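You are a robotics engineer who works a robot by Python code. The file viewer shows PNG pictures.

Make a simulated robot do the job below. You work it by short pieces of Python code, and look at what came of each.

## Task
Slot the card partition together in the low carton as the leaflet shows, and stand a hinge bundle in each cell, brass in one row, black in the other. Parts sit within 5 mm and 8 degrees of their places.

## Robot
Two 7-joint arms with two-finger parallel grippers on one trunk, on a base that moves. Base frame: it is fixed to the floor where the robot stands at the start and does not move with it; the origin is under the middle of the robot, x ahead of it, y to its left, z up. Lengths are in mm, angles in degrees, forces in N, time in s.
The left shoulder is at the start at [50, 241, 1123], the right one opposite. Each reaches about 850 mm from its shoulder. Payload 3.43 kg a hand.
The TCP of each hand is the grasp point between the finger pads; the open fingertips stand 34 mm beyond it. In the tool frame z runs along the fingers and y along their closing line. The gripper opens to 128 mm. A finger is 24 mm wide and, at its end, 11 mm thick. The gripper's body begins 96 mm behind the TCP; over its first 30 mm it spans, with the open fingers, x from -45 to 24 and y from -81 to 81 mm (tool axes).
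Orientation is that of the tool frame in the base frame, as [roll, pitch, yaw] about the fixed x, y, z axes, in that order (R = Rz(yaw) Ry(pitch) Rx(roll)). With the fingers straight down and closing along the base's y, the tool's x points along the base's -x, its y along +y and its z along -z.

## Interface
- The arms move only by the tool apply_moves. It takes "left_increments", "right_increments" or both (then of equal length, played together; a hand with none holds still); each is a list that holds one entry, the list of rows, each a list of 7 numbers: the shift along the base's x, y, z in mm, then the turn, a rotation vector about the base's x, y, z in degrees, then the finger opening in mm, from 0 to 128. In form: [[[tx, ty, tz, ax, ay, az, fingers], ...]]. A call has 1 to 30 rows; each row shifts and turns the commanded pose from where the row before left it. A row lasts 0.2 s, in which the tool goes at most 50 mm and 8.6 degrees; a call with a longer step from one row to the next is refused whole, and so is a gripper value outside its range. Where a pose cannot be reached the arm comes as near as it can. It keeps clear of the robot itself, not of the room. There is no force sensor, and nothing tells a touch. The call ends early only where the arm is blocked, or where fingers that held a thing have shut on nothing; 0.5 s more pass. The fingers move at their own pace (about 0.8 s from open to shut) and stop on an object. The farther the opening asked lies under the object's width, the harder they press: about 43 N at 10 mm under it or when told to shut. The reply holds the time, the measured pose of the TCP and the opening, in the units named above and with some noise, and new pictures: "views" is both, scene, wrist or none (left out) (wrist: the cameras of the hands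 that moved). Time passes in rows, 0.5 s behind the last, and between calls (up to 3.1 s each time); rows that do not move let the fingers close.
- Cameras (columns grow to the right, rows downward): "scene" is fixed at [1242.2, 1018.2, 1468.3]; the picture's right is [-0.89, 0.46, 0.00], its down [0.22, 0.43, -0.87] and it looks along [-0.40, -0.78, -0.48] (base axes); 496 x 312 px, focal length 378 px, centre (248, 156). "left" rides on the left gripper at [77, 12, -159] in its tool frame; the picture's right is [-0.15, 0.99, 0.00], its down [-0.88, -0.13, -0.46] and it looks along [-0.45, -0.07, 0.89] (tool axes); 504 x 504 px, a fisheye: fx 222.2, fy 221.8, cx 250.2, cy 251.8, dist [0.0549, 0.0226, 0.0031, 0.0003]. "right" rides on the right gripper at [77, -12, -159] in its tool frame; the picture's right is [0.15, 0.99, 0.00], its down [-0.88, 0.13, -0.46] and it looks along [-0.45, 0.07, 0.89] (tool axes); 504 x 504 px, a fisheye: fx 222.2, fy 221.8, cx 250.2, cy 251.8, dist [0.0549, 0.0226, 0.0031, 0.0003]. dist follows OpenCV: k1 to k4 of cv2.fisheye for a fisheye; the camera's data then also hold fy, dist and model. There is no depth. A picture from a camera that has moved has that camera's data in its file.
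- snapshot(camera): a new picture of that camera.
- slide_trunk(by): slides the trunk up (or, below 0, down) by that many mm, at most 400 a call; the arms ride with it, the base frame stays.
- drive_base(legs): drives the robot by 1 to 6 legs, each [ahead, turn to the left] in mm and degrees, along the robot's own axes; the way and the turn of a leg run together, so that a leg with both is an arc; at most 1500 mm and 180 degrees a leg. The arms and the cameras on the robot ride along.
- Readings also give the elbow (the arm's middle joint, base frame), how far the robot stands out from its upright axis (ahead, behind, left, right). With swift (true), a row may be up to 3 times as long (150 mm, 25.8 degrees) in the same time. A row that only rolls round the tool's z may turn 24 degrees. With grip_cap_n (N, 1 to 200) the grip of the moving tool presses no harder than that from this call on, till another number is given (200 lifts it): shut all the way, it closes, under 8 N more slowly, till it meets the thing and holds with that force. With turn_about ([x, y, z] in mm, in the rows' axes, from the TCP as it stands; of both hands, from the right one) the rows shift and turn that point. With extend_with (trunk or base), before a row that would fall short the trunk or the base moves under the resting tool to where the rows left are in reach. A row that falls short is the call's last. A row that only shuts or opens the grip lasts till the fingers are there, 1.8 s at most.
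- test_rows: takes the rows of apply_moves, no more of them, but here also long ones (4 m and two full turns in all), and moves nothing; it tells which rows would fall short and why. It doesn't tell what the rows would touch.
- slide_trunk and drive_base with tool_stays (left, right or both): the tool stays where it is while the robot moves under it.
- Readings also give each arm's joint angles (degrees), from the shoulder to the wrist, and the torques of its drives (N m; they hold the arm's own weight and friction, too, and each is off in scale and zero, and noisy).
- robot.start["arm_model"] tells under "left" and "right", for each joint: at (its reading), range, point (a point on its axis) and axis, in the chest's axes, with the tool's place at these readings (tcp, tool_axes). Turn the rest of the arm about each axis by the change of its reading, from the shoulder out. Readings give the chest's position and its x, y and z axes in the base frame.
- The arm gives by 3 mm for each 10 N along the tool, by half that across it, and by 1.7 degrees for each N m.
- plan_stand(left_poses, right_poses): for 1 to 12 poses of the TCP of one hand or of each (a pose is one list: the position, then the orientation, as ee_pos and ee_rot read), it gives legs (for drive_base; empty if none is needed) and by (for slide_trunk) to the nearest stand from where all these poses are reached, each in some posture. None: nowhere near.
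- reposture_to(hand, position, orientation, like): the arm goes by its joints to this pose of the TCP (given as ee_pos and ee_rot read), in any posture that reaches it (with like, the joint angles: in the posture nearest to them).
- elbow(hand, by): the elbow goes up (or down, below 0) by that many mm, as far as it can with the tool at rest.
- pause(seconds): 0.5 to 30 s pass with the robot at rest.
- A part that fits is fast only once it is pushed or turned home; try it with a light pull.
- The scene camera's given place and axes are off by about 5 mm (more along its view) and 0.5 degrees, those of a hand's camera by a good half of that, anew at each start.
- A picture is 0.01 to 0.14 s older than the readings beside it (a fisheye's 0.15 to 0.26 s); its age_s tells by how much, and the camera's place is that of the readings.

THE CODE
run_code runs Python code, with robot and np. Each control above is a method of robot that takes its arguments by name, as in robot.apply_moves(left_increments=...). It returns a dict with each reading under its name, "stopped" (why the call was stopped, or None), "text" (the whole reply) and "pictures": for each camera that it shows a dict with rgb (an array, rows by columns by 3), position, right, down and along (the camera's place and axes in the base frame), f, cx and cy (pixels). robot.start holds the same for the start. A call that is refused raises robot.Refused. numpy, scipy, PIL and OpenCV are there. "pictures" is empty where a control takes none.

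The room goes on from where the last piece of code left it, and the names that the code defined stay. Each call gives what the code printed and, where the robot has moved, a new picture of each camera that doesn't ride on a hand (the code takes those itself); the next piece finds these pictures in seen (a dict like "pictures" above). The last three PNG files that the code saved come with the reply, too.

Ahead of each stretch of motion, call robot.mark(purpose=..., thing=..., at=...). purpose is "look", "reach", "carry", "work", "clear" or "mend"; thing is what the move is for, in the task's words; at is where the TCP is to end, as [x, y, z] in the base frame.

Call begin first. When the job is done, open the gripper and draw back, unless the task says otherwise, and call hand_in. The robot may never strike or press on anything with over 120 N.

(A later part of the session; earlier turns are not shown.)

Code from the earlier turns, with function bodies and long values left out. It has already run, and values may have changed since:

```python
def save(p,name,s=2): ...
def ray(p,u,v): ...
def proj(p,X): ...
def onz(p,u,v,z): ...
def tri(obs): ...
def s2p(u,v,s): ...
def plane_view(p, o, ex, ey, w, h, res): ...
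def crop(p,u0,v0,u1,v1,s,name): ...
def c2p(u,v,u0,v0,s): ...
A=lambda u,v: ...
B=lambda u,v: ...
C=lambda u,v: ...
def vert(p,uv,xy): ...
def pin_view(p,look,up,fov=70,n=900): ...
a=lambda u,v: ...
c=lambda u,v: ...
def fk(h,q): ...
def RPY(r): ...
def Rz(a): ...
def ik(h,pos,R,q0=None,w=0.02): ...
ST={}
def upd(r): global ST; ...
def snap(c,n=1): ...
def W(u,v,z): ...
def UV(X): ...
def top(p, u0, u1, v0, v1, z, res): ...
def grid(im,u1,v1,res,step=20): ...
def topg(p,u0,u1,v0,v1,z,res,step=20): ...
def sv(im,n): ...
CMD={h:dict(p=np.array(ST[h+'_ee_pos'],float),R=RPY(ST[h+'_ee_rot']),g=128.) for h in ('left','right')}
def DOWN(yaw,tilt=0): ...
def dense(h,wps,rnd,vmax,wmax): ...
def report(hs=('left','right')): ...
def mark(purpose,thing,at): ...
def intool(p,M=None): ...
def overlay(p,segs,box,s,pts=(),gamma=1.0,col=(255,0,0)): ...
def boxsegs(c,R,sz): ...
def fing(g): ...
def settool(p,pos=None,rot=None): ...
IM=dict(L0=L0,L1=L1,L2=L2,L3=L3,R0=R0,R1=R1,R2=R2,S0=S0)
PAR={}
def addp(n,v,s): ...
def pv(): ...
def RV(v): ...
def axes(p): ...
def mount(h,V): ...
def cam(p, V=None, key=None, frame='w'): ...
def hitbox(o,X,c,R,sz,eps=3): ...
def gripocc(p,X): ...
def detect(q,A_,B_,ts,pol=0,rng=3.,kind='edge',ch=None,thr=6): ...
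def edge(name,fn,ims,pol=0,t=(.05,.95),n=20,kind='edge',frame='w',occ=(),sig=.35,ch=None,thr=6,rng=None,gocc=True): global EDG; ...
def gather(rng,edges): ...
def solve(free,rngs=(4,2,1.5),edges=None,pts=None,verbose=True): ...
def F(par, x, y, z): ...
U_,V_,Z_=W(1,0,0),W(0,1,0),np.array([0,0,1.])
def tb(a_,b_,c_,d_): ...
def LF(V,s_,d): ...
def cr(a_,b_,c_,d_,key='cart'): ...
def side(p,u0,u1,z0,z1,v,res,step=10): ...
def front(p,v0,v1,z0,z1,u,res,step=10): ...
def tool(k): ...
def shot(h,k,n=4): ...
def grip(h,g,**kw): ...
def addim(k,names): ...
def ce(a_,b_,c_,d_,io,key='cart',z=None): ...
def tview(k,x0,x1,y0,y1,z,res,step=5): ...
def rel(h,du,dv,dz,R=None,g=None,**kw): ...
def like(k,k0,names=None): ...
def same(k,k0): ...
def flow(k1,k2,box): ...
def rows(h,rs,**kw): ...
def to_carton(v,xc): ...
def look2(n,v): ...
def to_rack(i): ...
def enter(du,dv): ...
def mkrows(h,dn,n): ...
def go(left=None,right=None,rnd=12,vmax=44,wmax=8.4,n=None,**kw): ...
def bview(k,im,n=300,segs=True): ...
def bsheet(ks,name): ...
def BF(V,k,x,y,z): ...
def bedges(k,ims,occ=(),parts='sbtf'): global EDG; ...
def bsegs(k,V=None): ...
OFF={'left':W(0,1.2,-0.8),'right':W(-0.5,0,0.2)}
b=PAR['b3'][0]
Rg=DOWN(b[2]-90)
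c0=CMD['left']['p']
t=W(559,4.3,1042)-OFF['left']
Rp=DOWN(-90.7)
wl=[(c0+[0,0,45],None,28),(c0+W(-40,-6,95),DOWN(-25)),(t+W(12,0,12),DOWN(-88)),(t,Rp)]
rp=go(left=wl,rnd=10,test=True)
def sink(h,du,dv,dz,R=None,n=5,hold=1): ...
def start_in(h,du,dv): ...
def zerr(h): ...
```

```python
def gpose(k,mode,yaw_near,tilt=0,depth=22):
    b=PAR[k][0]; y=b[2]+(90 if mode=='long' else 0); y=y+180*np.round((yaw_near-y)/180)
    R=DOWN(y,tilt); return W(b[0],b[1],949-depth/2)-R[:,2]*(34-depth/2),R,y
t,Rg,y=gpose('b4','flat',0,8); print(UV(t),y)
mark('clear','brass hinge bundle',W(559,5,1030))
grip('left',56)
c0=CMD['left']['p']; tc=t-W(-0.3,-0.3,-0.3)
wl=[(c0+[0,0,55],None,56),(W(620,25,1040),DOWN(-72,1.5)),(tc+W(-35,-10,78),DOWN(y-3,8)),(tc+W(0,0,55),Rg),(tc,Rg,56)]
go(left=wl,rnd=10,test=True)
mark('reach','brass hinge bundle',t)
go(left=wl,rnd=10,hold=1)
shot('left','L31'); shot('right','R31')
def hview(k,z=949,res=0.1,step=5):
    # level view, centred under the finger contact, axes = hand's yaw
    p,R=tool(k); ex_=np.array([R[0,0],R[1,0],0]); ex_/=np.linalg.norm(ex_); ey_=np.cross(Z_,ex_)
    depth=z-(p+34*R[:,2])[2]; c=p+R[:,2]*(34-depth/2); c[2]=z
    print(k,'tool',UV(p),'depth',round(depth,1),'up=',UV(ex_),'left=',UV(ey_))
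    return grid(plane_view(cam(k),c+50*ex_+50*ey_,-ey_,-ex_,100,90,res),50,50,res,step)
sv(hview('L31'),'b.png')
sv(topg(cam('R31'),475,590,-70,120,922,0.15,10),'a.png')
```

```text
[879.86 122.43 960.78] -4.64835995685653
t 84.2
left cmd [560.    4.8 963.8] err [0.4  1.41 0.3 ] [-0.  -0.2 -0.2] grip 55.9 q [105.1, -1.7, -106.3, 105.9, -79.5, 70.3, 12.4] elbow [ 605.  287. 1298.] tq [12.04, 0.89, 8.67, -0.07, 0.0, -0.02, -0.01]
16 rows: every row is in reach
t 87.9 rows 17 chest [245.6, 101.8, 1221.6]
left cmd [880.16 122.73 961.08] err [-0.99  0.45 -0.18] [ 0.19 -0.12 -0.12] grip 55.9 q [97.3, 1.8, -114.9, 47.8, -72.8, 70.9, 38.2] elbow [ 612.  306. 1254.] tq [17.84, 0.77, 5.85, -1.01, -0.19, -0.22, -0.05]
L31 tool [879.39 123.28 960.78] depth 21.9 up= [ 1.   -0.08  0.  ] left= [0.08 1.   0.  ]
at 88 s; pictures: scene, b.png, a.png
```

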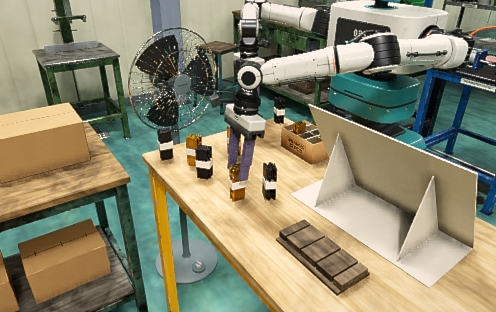

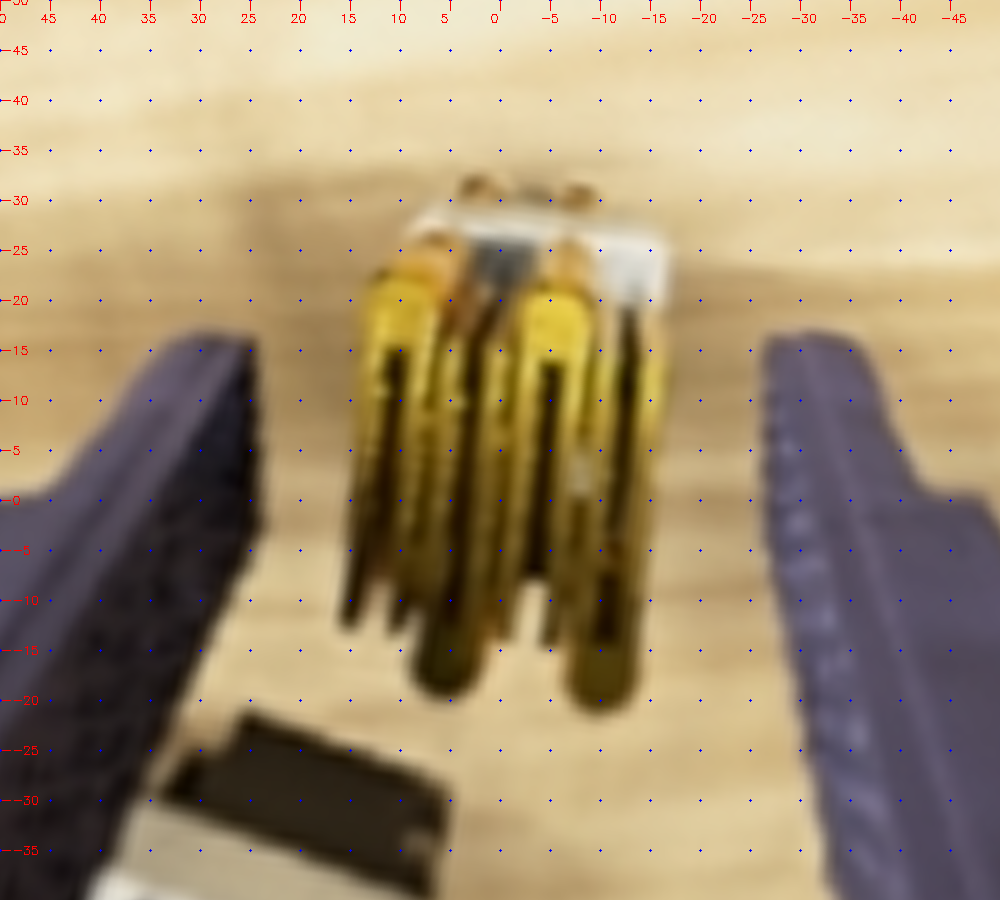

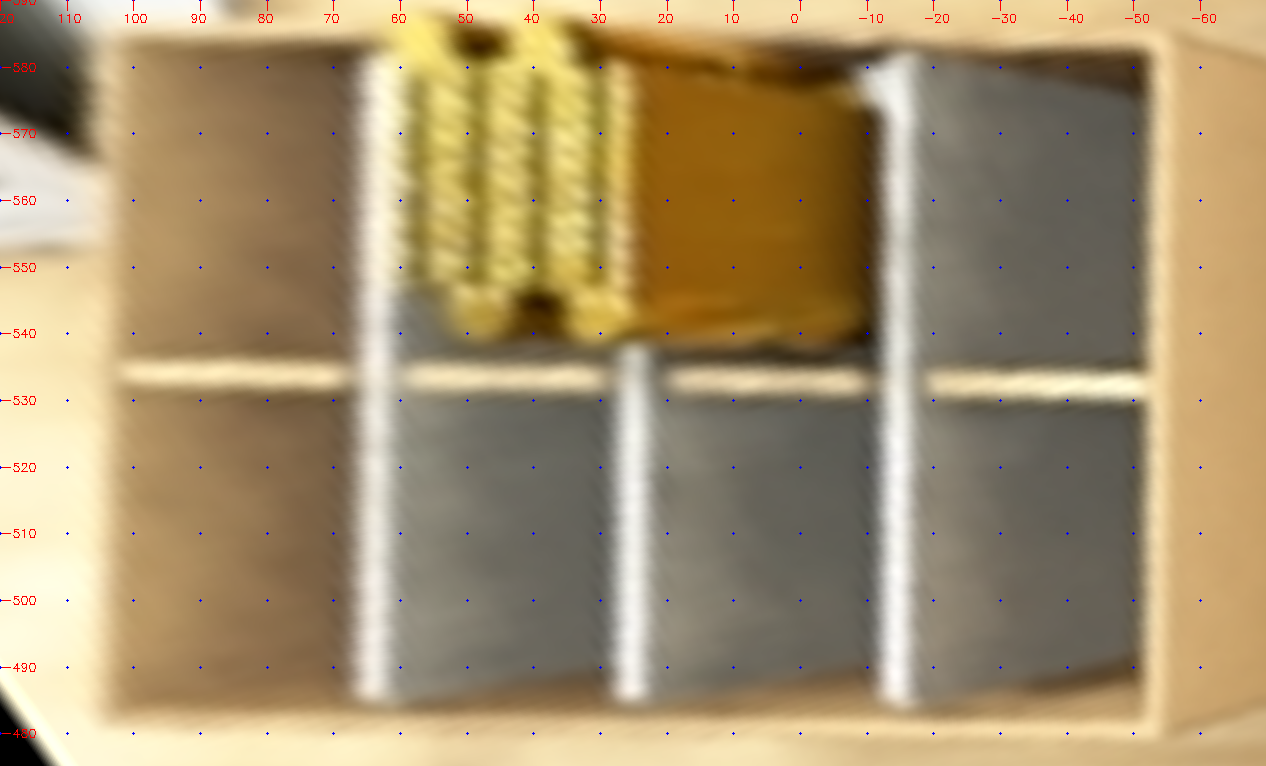

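```python
def close_on(h,dx,dy,dyaw,g0,g1,dz=0):
    R=CMD[h]['R']; ex_=np.array([R[0,0],R[1,0],0]); ex_/=np.linalg.norm(ex_); d=dx*ex_+dy*np.cross(Z_,ex_)+dz*Z_
    rs=[[*map(float,d),0,0,float(dyaw),g0],[0]*6+[g0],[0]*6+[g1]] if np.linalg.norm(d)>0 or dyaw else [[0]*6+[g1]]
    r=upd(robot.apply_moves(views='none',**{h+'_increments':[rs]})); CMD[h]=dict(p=CMD[h]['p']+d,R=Rz(dyaw)@R,g=float(g1)); report([h])
close_on('left',0.6,-0.2,-4.6,44,16)
assert 28<ST['left_gripper_width']<34
c0=CMD['left']['p']; Rp=DOWN(-0.6,8); t=W(559.9-3.2,82.3,1041.5)-W(-0.5,1,-0.5)
wl=[(c0+[0,0,50],None,16),(c0+W(-35,-15,118),None),(W(680,85,1075),DOWN(-3,8)),(t+W(12,0,12),Rp),(t,Rp)]
go(left=wl,rnd=10,test=True)
mark('carry','brass hinge bundle',W(556.7,82.3,964))
go(left=wl,rnd=10,hold=2)
shot('left','L32'); shot('right','R32')
sv(topg(cam('L32'),475,600,-70,120,922,0.14,10),'a.png')
sv(side(cam('R32'),500,610,880,1040,82.6-15,0.15),'b.png')
sv(hview('L32',tool('L32')[0][2]-11.8),'c.png'); print(UV(cam('L32')['position']))
```

```text
left cmd [880.74 122.48 961.08] err [-1.58  0.6  -0.58] [ 0.29 -0.05  0.09] grip 31.6 q [97.1, 2.2, -114.4, 48.0, -73.0, 70.8, 33.6] elbow [ 612.  311. 1250.] tq [19.29, 0.11, 7.05, -1.3, -0.04, -0.4, -0.05]
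12 rows: every row is in reach
t 92.1 rows 14 chest [245.0, 102.7, 1223.3]
left cmd [ 557.2   81.3 1042. ] err [-0.71 -0.71  0.2 ] [ 0.4   0.29 -0.25] grip 31.6 q [126.9, 10.2, -108.4, 123.6, -71.1, 64.9, 103.2] elbow [ 556.  350. 1403.] tq [12.61, 2.73, 9.08, -2.01, -0.36, 0.15, -0.08]
L32 tool [ 556.34   80.24 1041.91] depth 21.9 up= [ 1.   -0.01  0.  ] left= [0.01 1.   0.  ]
[ 609.08   66.38 1207.34]
at 92 s; pictures: scene, a.png, b.png, c.png
```

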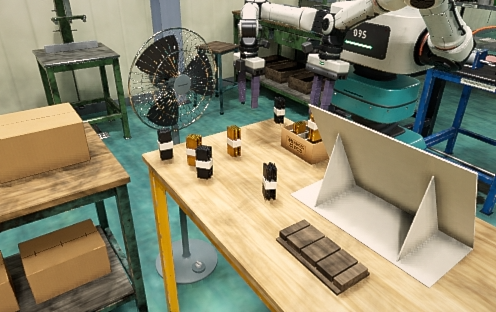

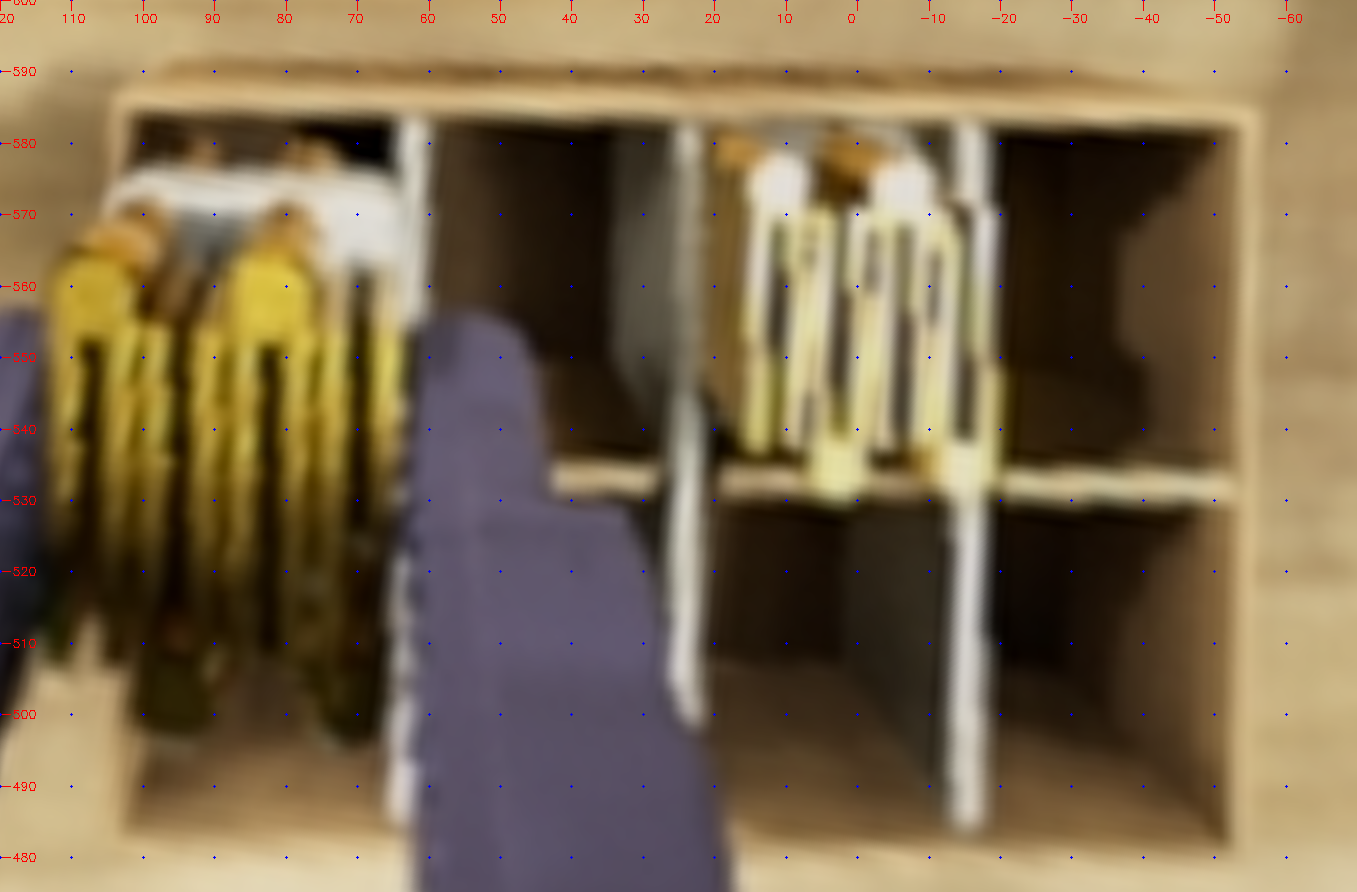

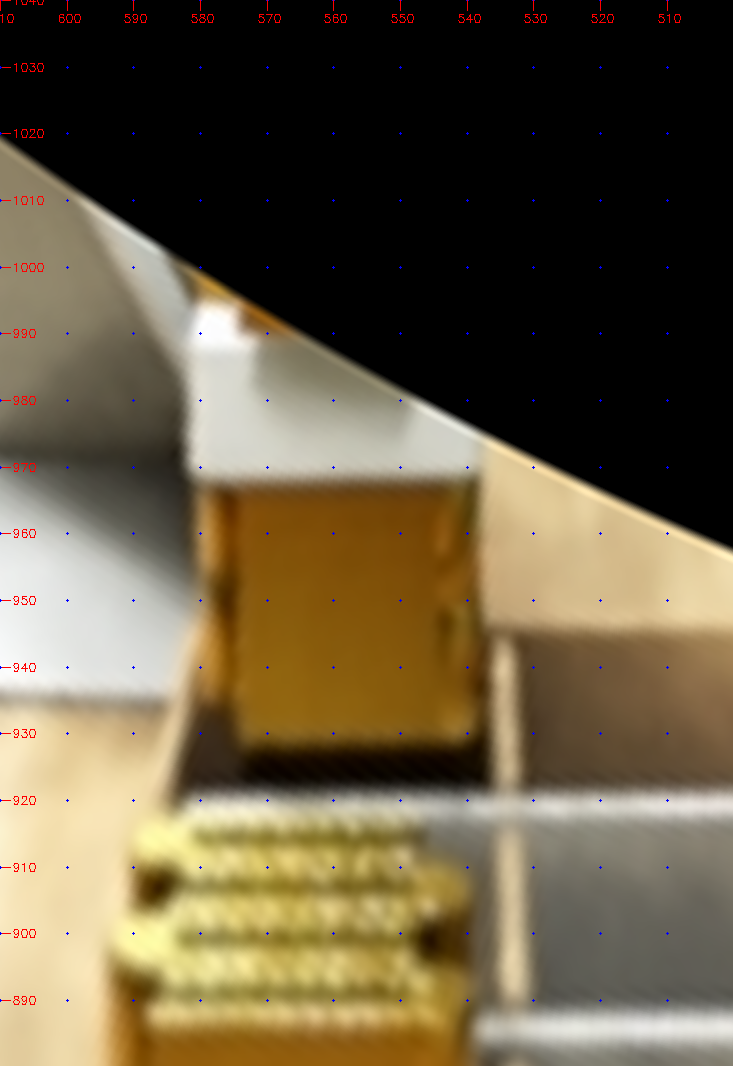

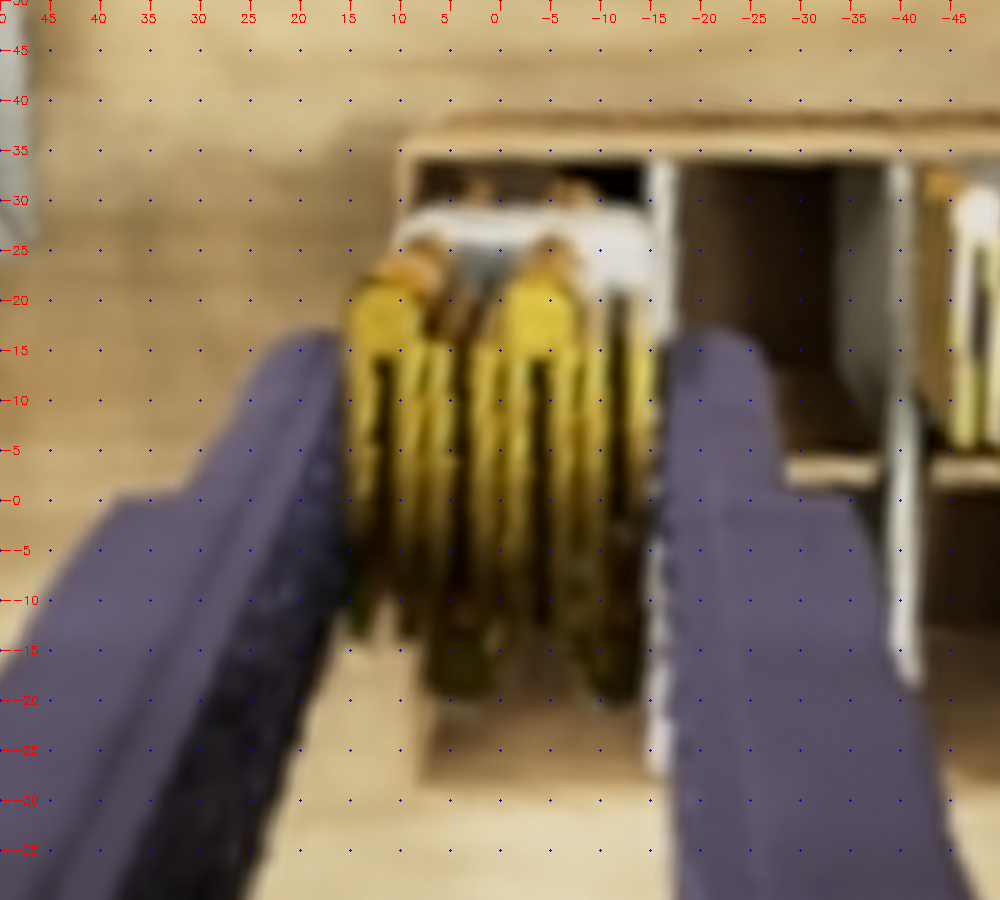

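```python
def lower(h,du,dv,total):
    start_in(h,du,dv)
    if zerr(h)>2.8: print('BLOCKED?'); return False
    g=CMD[h]['g']; w=np.array([8,11,12,12,8,5,3.]); w*=(total-20)/w.sum()
    rows(h,[(0,0,-x,g) for x in w]+[(0,0,0,g)]); return True
lower('left',0.4,2.5,78.3)
shot('left','L33'); shot('right','R33')
sv(topg(cam('L33'),475,600,-70,120,952.3,0.14,10),'a.png')
sv(side(cam('R33'),500,610,880,1040,82.6-15,0.15),'b.png')
```

```text
t 93.5 [244.9, 102.7, 1223.3] [241.5, 104.0, 7.7]
left cmd [ 557.6   83.8 1022. ] err [-1.79 -0.61 -0.5 ] [ 0.4   0.29 -0.25] grip 31.6 q [125.2, 9.5, -110.9, 124.5, -74.6, 62.8, 105.1] elbow [ 558.  345. 1396.] tq [11.8, 1.97, 8.15, -2.15, -0.44, 0.08, -0.1]
t 95.2 [244.9, 102.8, 1223.4] [241.5, 104.0, 7.7]
left cmd [557.6  83.8 963.7] err [-1.42  1.56  0.9 ] [ 0.5   0.19 -0.13] grip 31.6 q [119.6, 5.3, -117.8, 124.7, -84.8, 57.4, 111.4] elbow [ 578.  324. 1366.] tq [12.02, 1.63, 8.66, -1.33, -0.46, 0.09, -0.1]
at 95 s; pictures: scene, a.png, b.png
```

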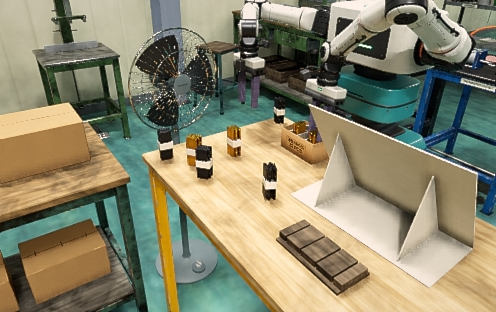

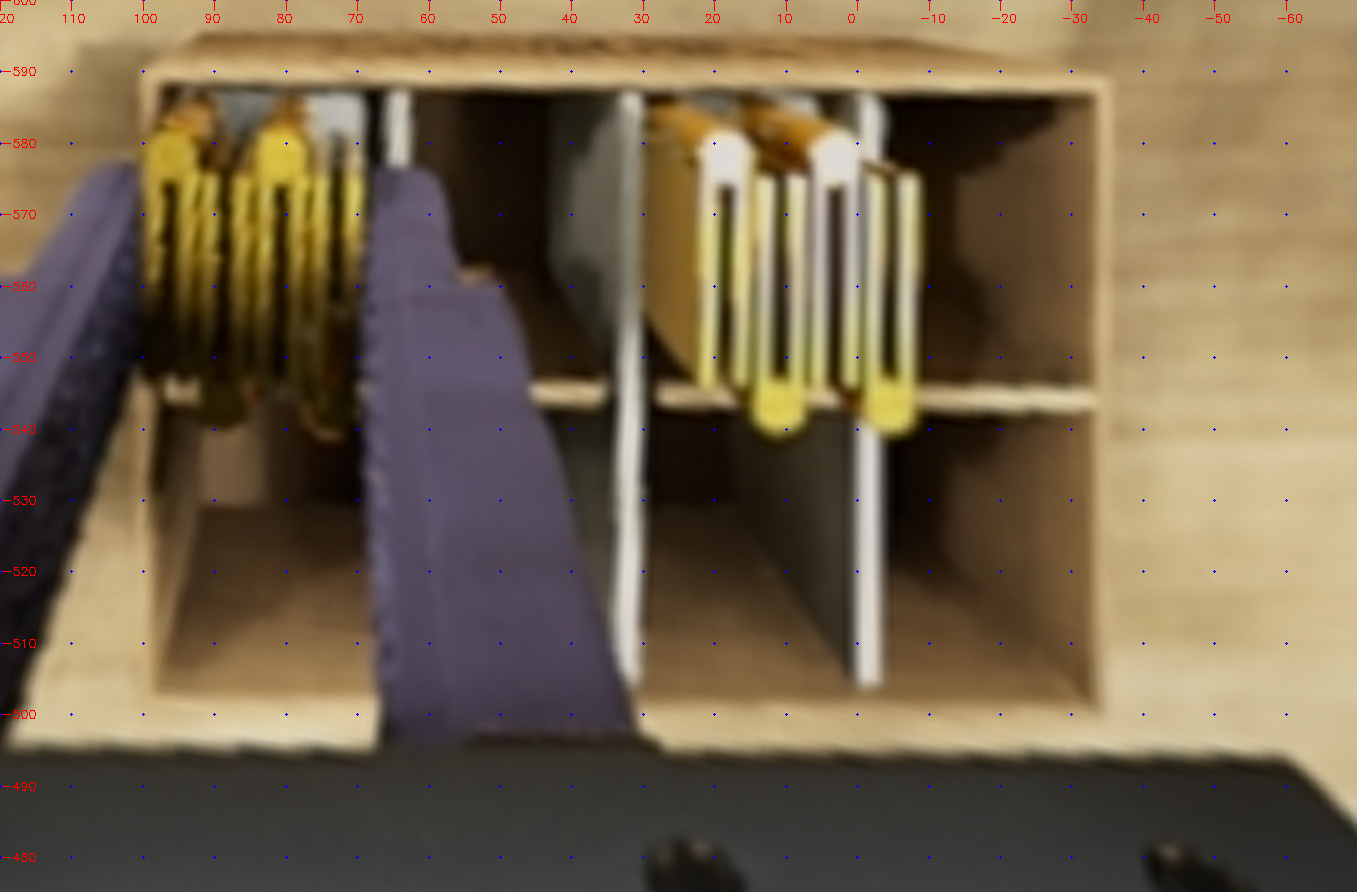

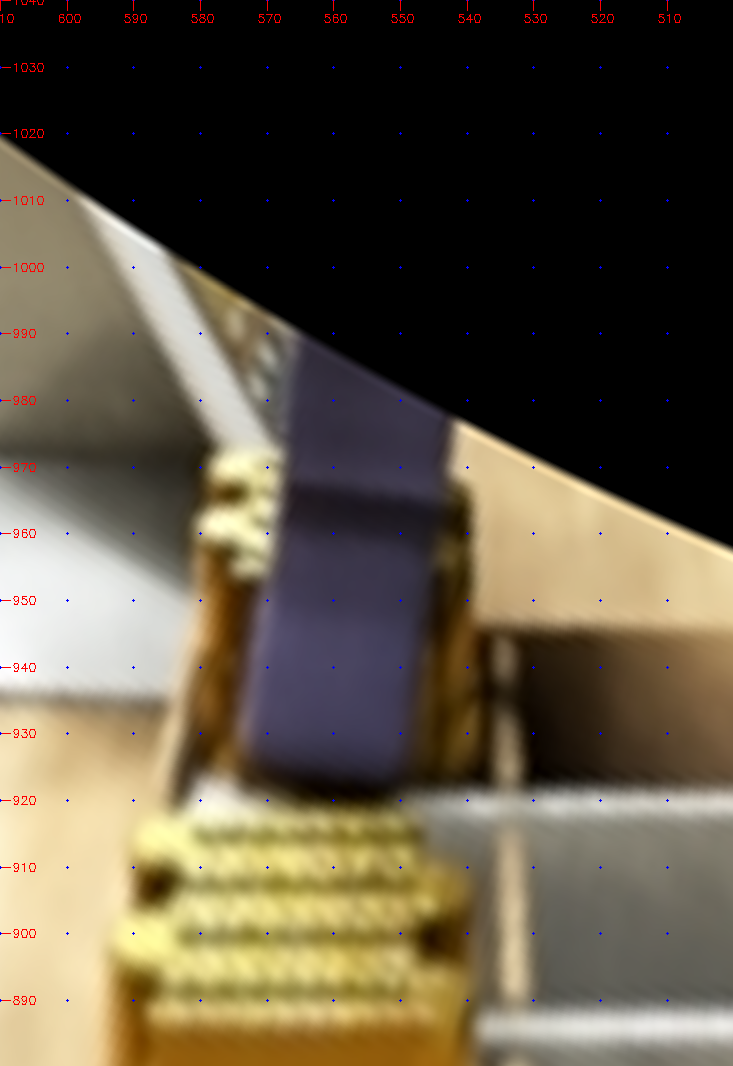

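```python
mark('clear','brass hinge bundle',W(545,250,1070))
grip('left',44)
c0=CMD['left']['p']
wl=[(c0+W(0,0,55),None,46),(c0+W(-3,25,92),DOWN(-3,7),56),(W(545,250,1070),DOWN(-12,0),64)]
t,Rg,y=gpose('b2','long',180); tc=t-OFF['right']; print(UV(t),y)
wr=[(W(660,-180,1032),Rg,66),(tc+W(-15,-14,75),Rg),(tc+W(0,0,55),Rg),(tc,Rg,64)]
go(left=wl,right=wr,rnd=10,test=True)
mark('reach','brass hinge bundle',t)
go(left=wl,right=wr,rnd=10,hold=1)
shot('left','L34'); shot('right','R34')
sv(hview('R34'),'b.png')
sv(topg(cam('L34'),475,600,-70,120,952.3,0.15,10),'a.png'); save(IM['R34'],'c.png')
```

```text
t 96.0
left cmd [557.6  83.8 963.7] err [-1.56  1.18  0.7 ] [ 0.1  -0.2  -0.09] grip 44.0 q [119.7, 5.3, -117.9, 125.1, -85.6, 57.2, 112.1] elbow [ 580.  324. 1371.] tq [11.41, 1.67, 6.61, -0.5, -0.12, 0.09, -0.02]
[755.55 -92.53 961.  ] 180.12090877312818
9 rows: every row is in reach
t 98.3 rows 10 chest [246.5, 101.6, 1222.2]
left cmd [ 545.  250. 1070.] err [-2.65  1.11  0.  ] [0.04 0.2  0.  ] grip 63.8 q [130.2, 50.2, -112.2, 137.3, -65.5, 79.2, 67.4] elbow [ 471.  537. 1355.] tq [8.9, -2.1, 6.74, -1.53, 0.07, 0.07, -0.02]
right cmd [756.05 -92.53 960.8 ] err [-0.5   0.71 -0.9 ] [ 0.1   0.   -0.22] grip 65.9 q [98.8, 33.8, -107.0, 91.2, -82.7, 77.8, -124.1] elbow [ 574. -326. 1257.] tq [13.61, 1.5, 5.8, -1.93, -0.18, 0.02, -0.13]
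R34 tool [755.08 -91.41 960.22] depth 22.8 up= [-1.  0.  0.] left= [-0. -1.  0.]
at 98 s; pictures: scene, b.png, a.png, c.png
```

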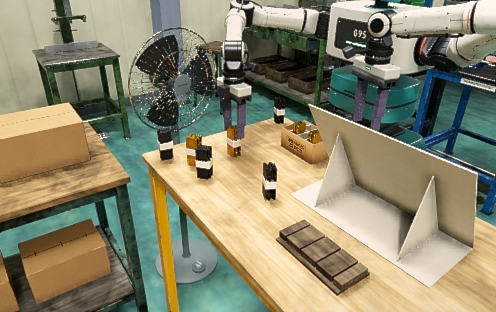

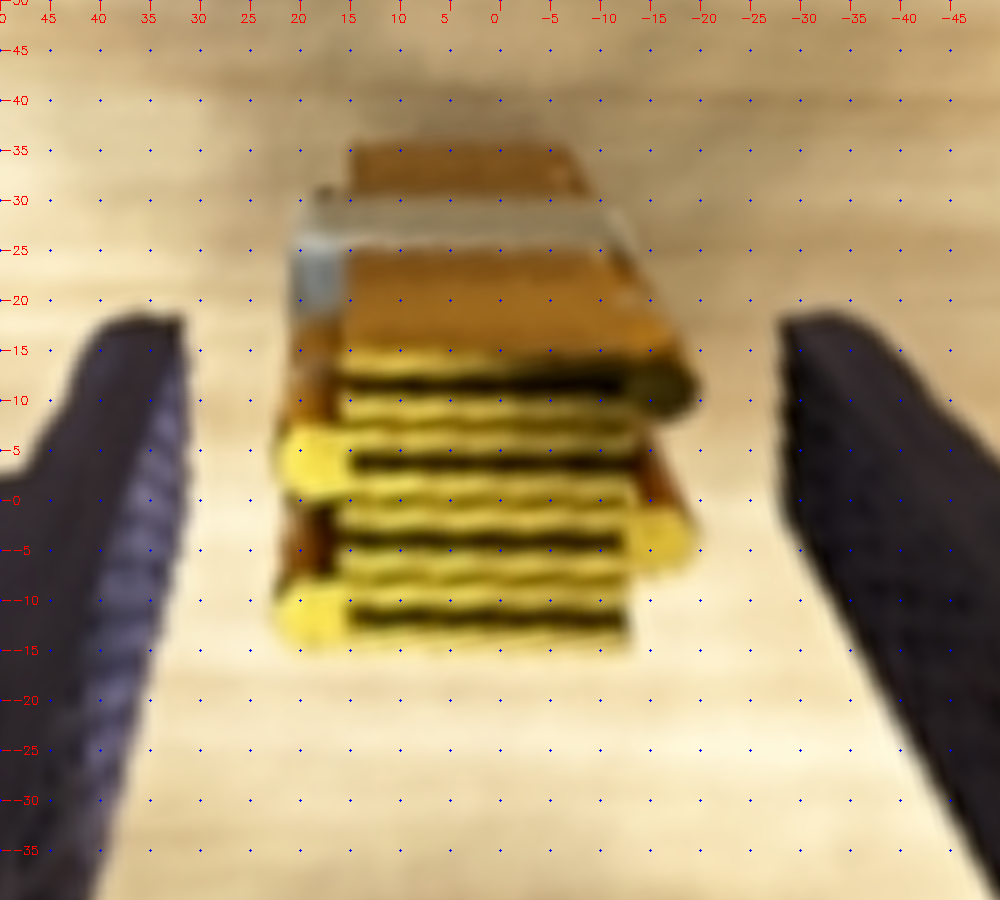

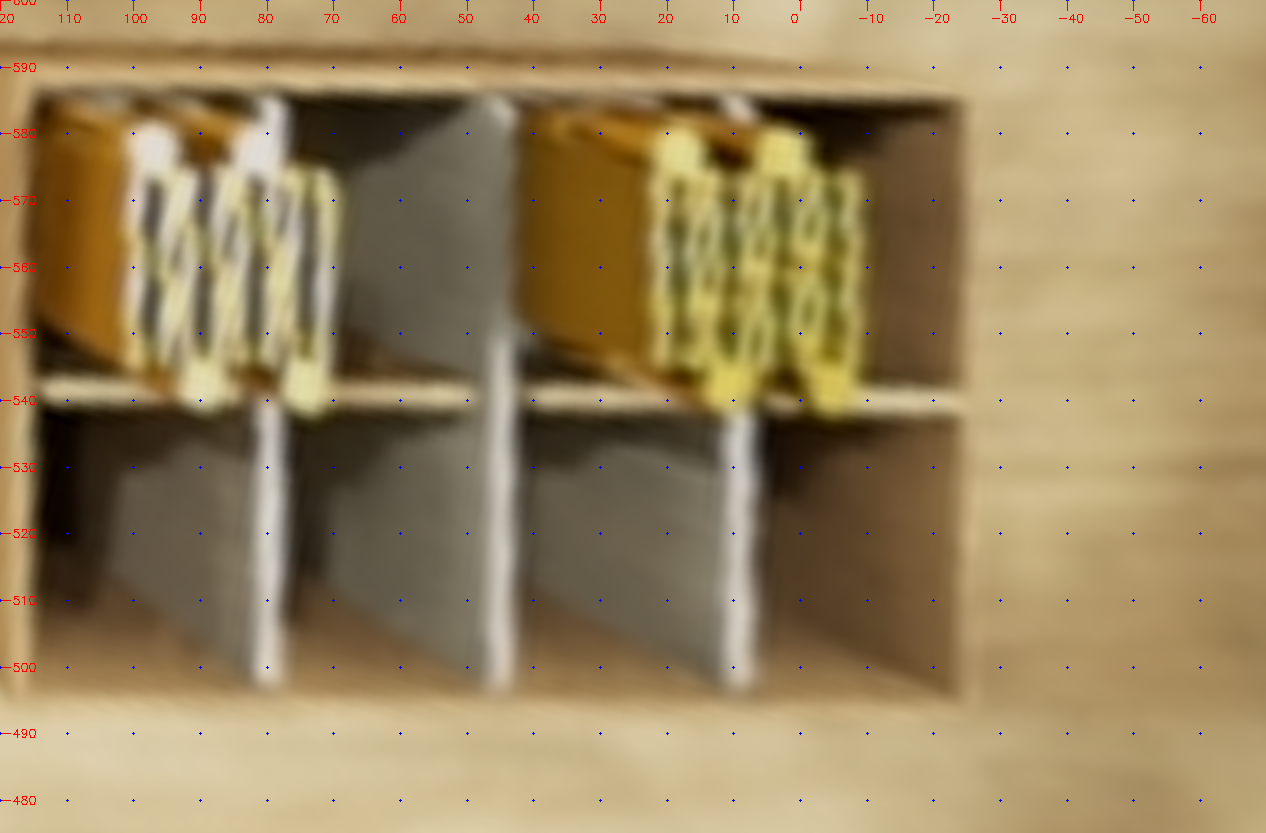

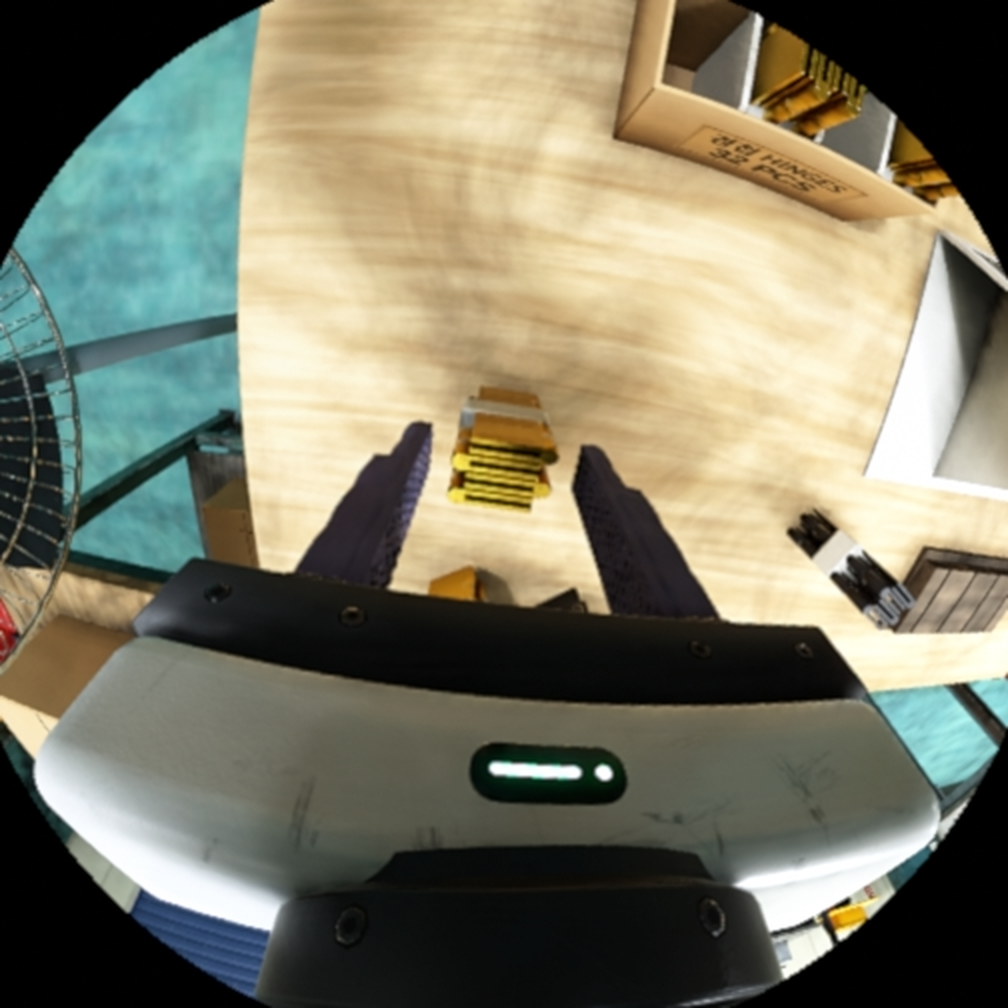

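```python
close_on('right',0,1.3,0,54,28)
assert 41<ST['right_gripper_width']<46
c0=CMD['right']['p']; Rp=DOWN(89.3); t=W(558.8,-34.2,1041)-OFF['right']
wl=[(c0+[0,0,45],None,28),(c0+W(-40,8,92),DOWN(155)),(t+W(16,-6,16),DOWN(92)),(t,Rp)]
go(right=wl,rnd=10,test=True)
mark('carry','brass hinge bundle',W(558.8,-34.2,964))
go(right=wl,rnd=10,hold=2)
def look3(n,h='right',z=922):
    shot('left','L%d'%n); shot('right','R%d'%n); k=h[0].upper()+str(n); o=('L' if h=='right' else 'R')+str(n)
    sv(topg(cam(k),470,600,-70,120,z,0.14,10),'a.png'); print('tool',UV(tool(k)[0]),'cam',UV(cam(k)['position'])); return k,o
look3(35)
sv(side(cam('L35'),500,610,880,1040,-34.2+15,0.15),'b.png')
sv(hview('R35',tool('R35')[0][2]-11.3),'c.png')
```

```text
right cmd [756.05 -93.83 960.8 ] err [ 0.23  0.6  -0.1 ] [ 0.1   0.   -0.22] grip 43.4 q [98.8, 34.0, -107.0, 91.2, -82.8, 77.8, -124.2] elbow [ 576. -325. 1258.] tq [14.06, 1.24, 5.58, -2.47, -0.2, 0.27, -0.19]
15 rows: every row is in reach
t 102.6 rows 17 chest [245.6, 102.5, 1222.8]
right cmd [ 559.3  -34.2 1040.8] err [ 0.01 -0.88  0.9 ] [ 0.1 -0.  -0.2] grip 43.9 q [119.0, 34.2, -106.6, 131.0, -71.4, 75.2, 2.2] elbow [ 546. -326. 1347.] tq [10.52, 1.79, 5.74, -3.85, -0.03, 0.12, -0.27]
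tool [ 558.94  -34.75 1041.47] cam [ 546.93   37.1  1196.47]
R35 tool [ 558.94  -34.75 1041.47] depth 22.7 up= [0.02 1.   0.  ] left= [-1.    0.02  0.  ]
at 103 s; pictures: scene, a.png, b.png, c.png
```

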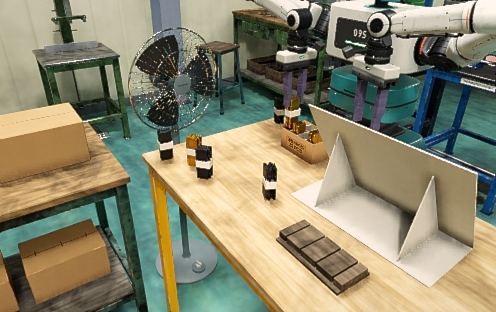

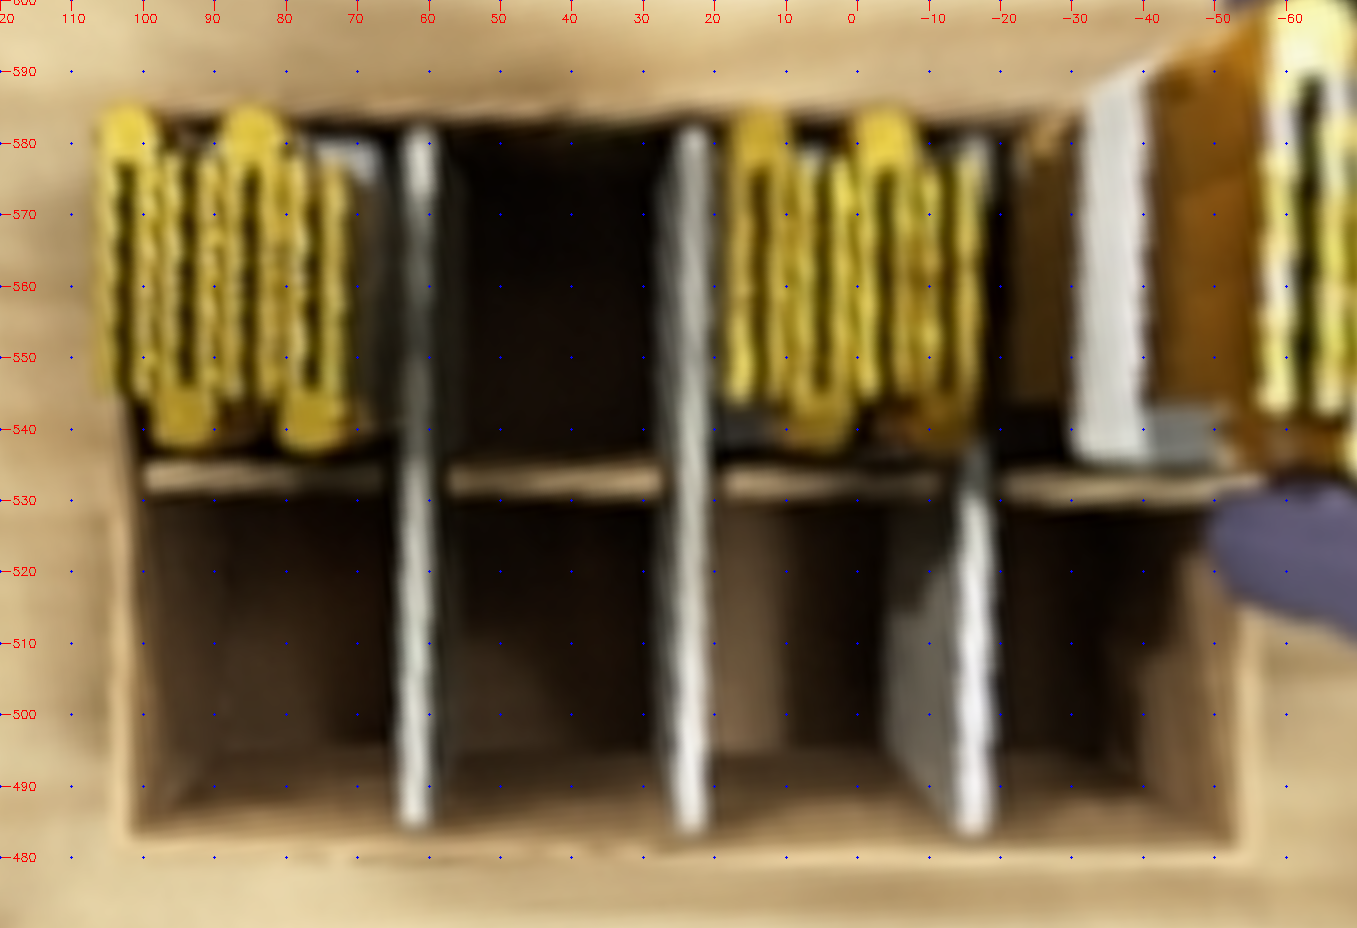

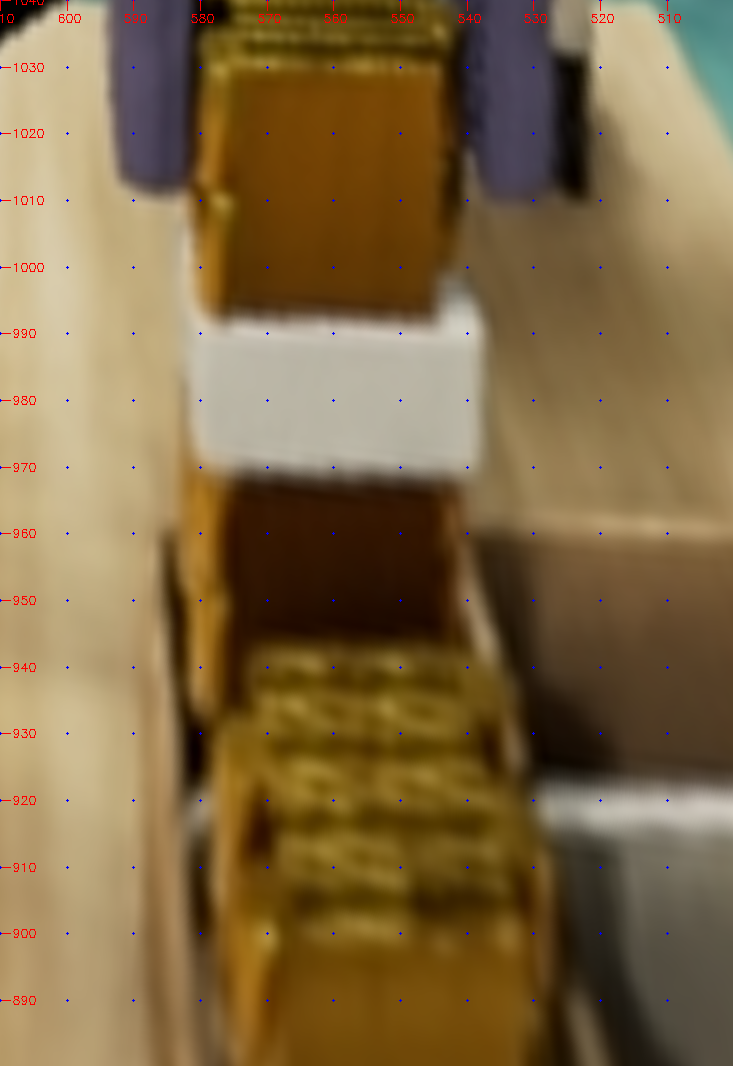

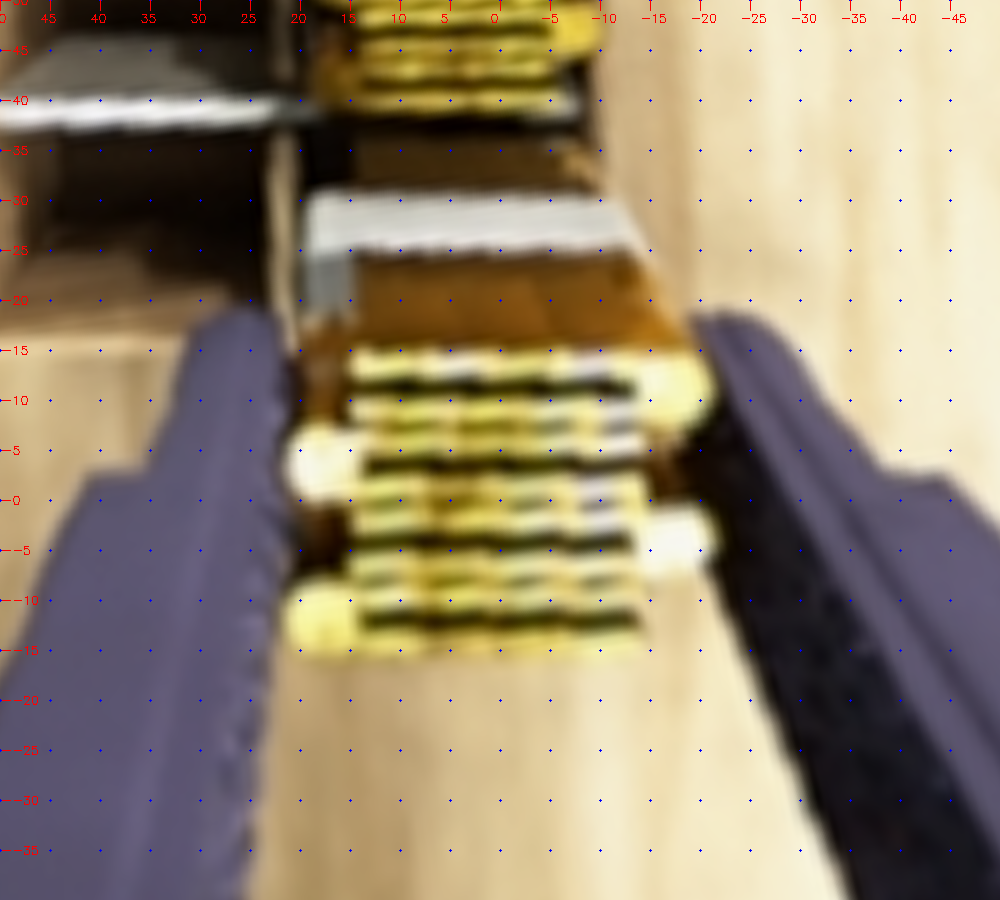

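```python
lower('right',-0.5,-1.1,78.7)
look3(36,z=952.3)
sv(topg(cam('L36'),475,600,-70,120,952.3,0.15,10),'b.png')
```

```text
t 104.0 [245.6, 102.4, 1222.8] [241.5, 104.0, 7.7]
right cmd [ 558.8  -35.3 1020.8] err [ 0.14 -1.14  0.8 ] [ 0.1 -0.  -0.2] grip 43.9 q [116.8, 33.9, -108.6, 131.8, -75.2, 73.5, 3.4] elbow [ 551. -326. 1336.] tq [10.9, 1.9, 5.63, -3.01, -0.12, 0.01, -0.15]
t 105.7 [245.2, 102.4, 1222.7] [241.5, 104.0, 7.7]
right cmd [558.8 -35.3 962.1] err [-1.42 -1.55  2.4 ] [ 0.   0.1 -0.2] grip 43.9 q [110.9, 31.6, -115.6, 132.2, -85.8, 67.7, 7.0] elbow [ 569. -314. 1313.] tq [9.91, 1.48, 4.83, -1.0, -0.07, -0.08, -0.19]
tool [557.22 -35.85 964.54] cam [ 545.46   36.08 1119.52]
at 106 s; pictures: scene, a.png, b.png
```

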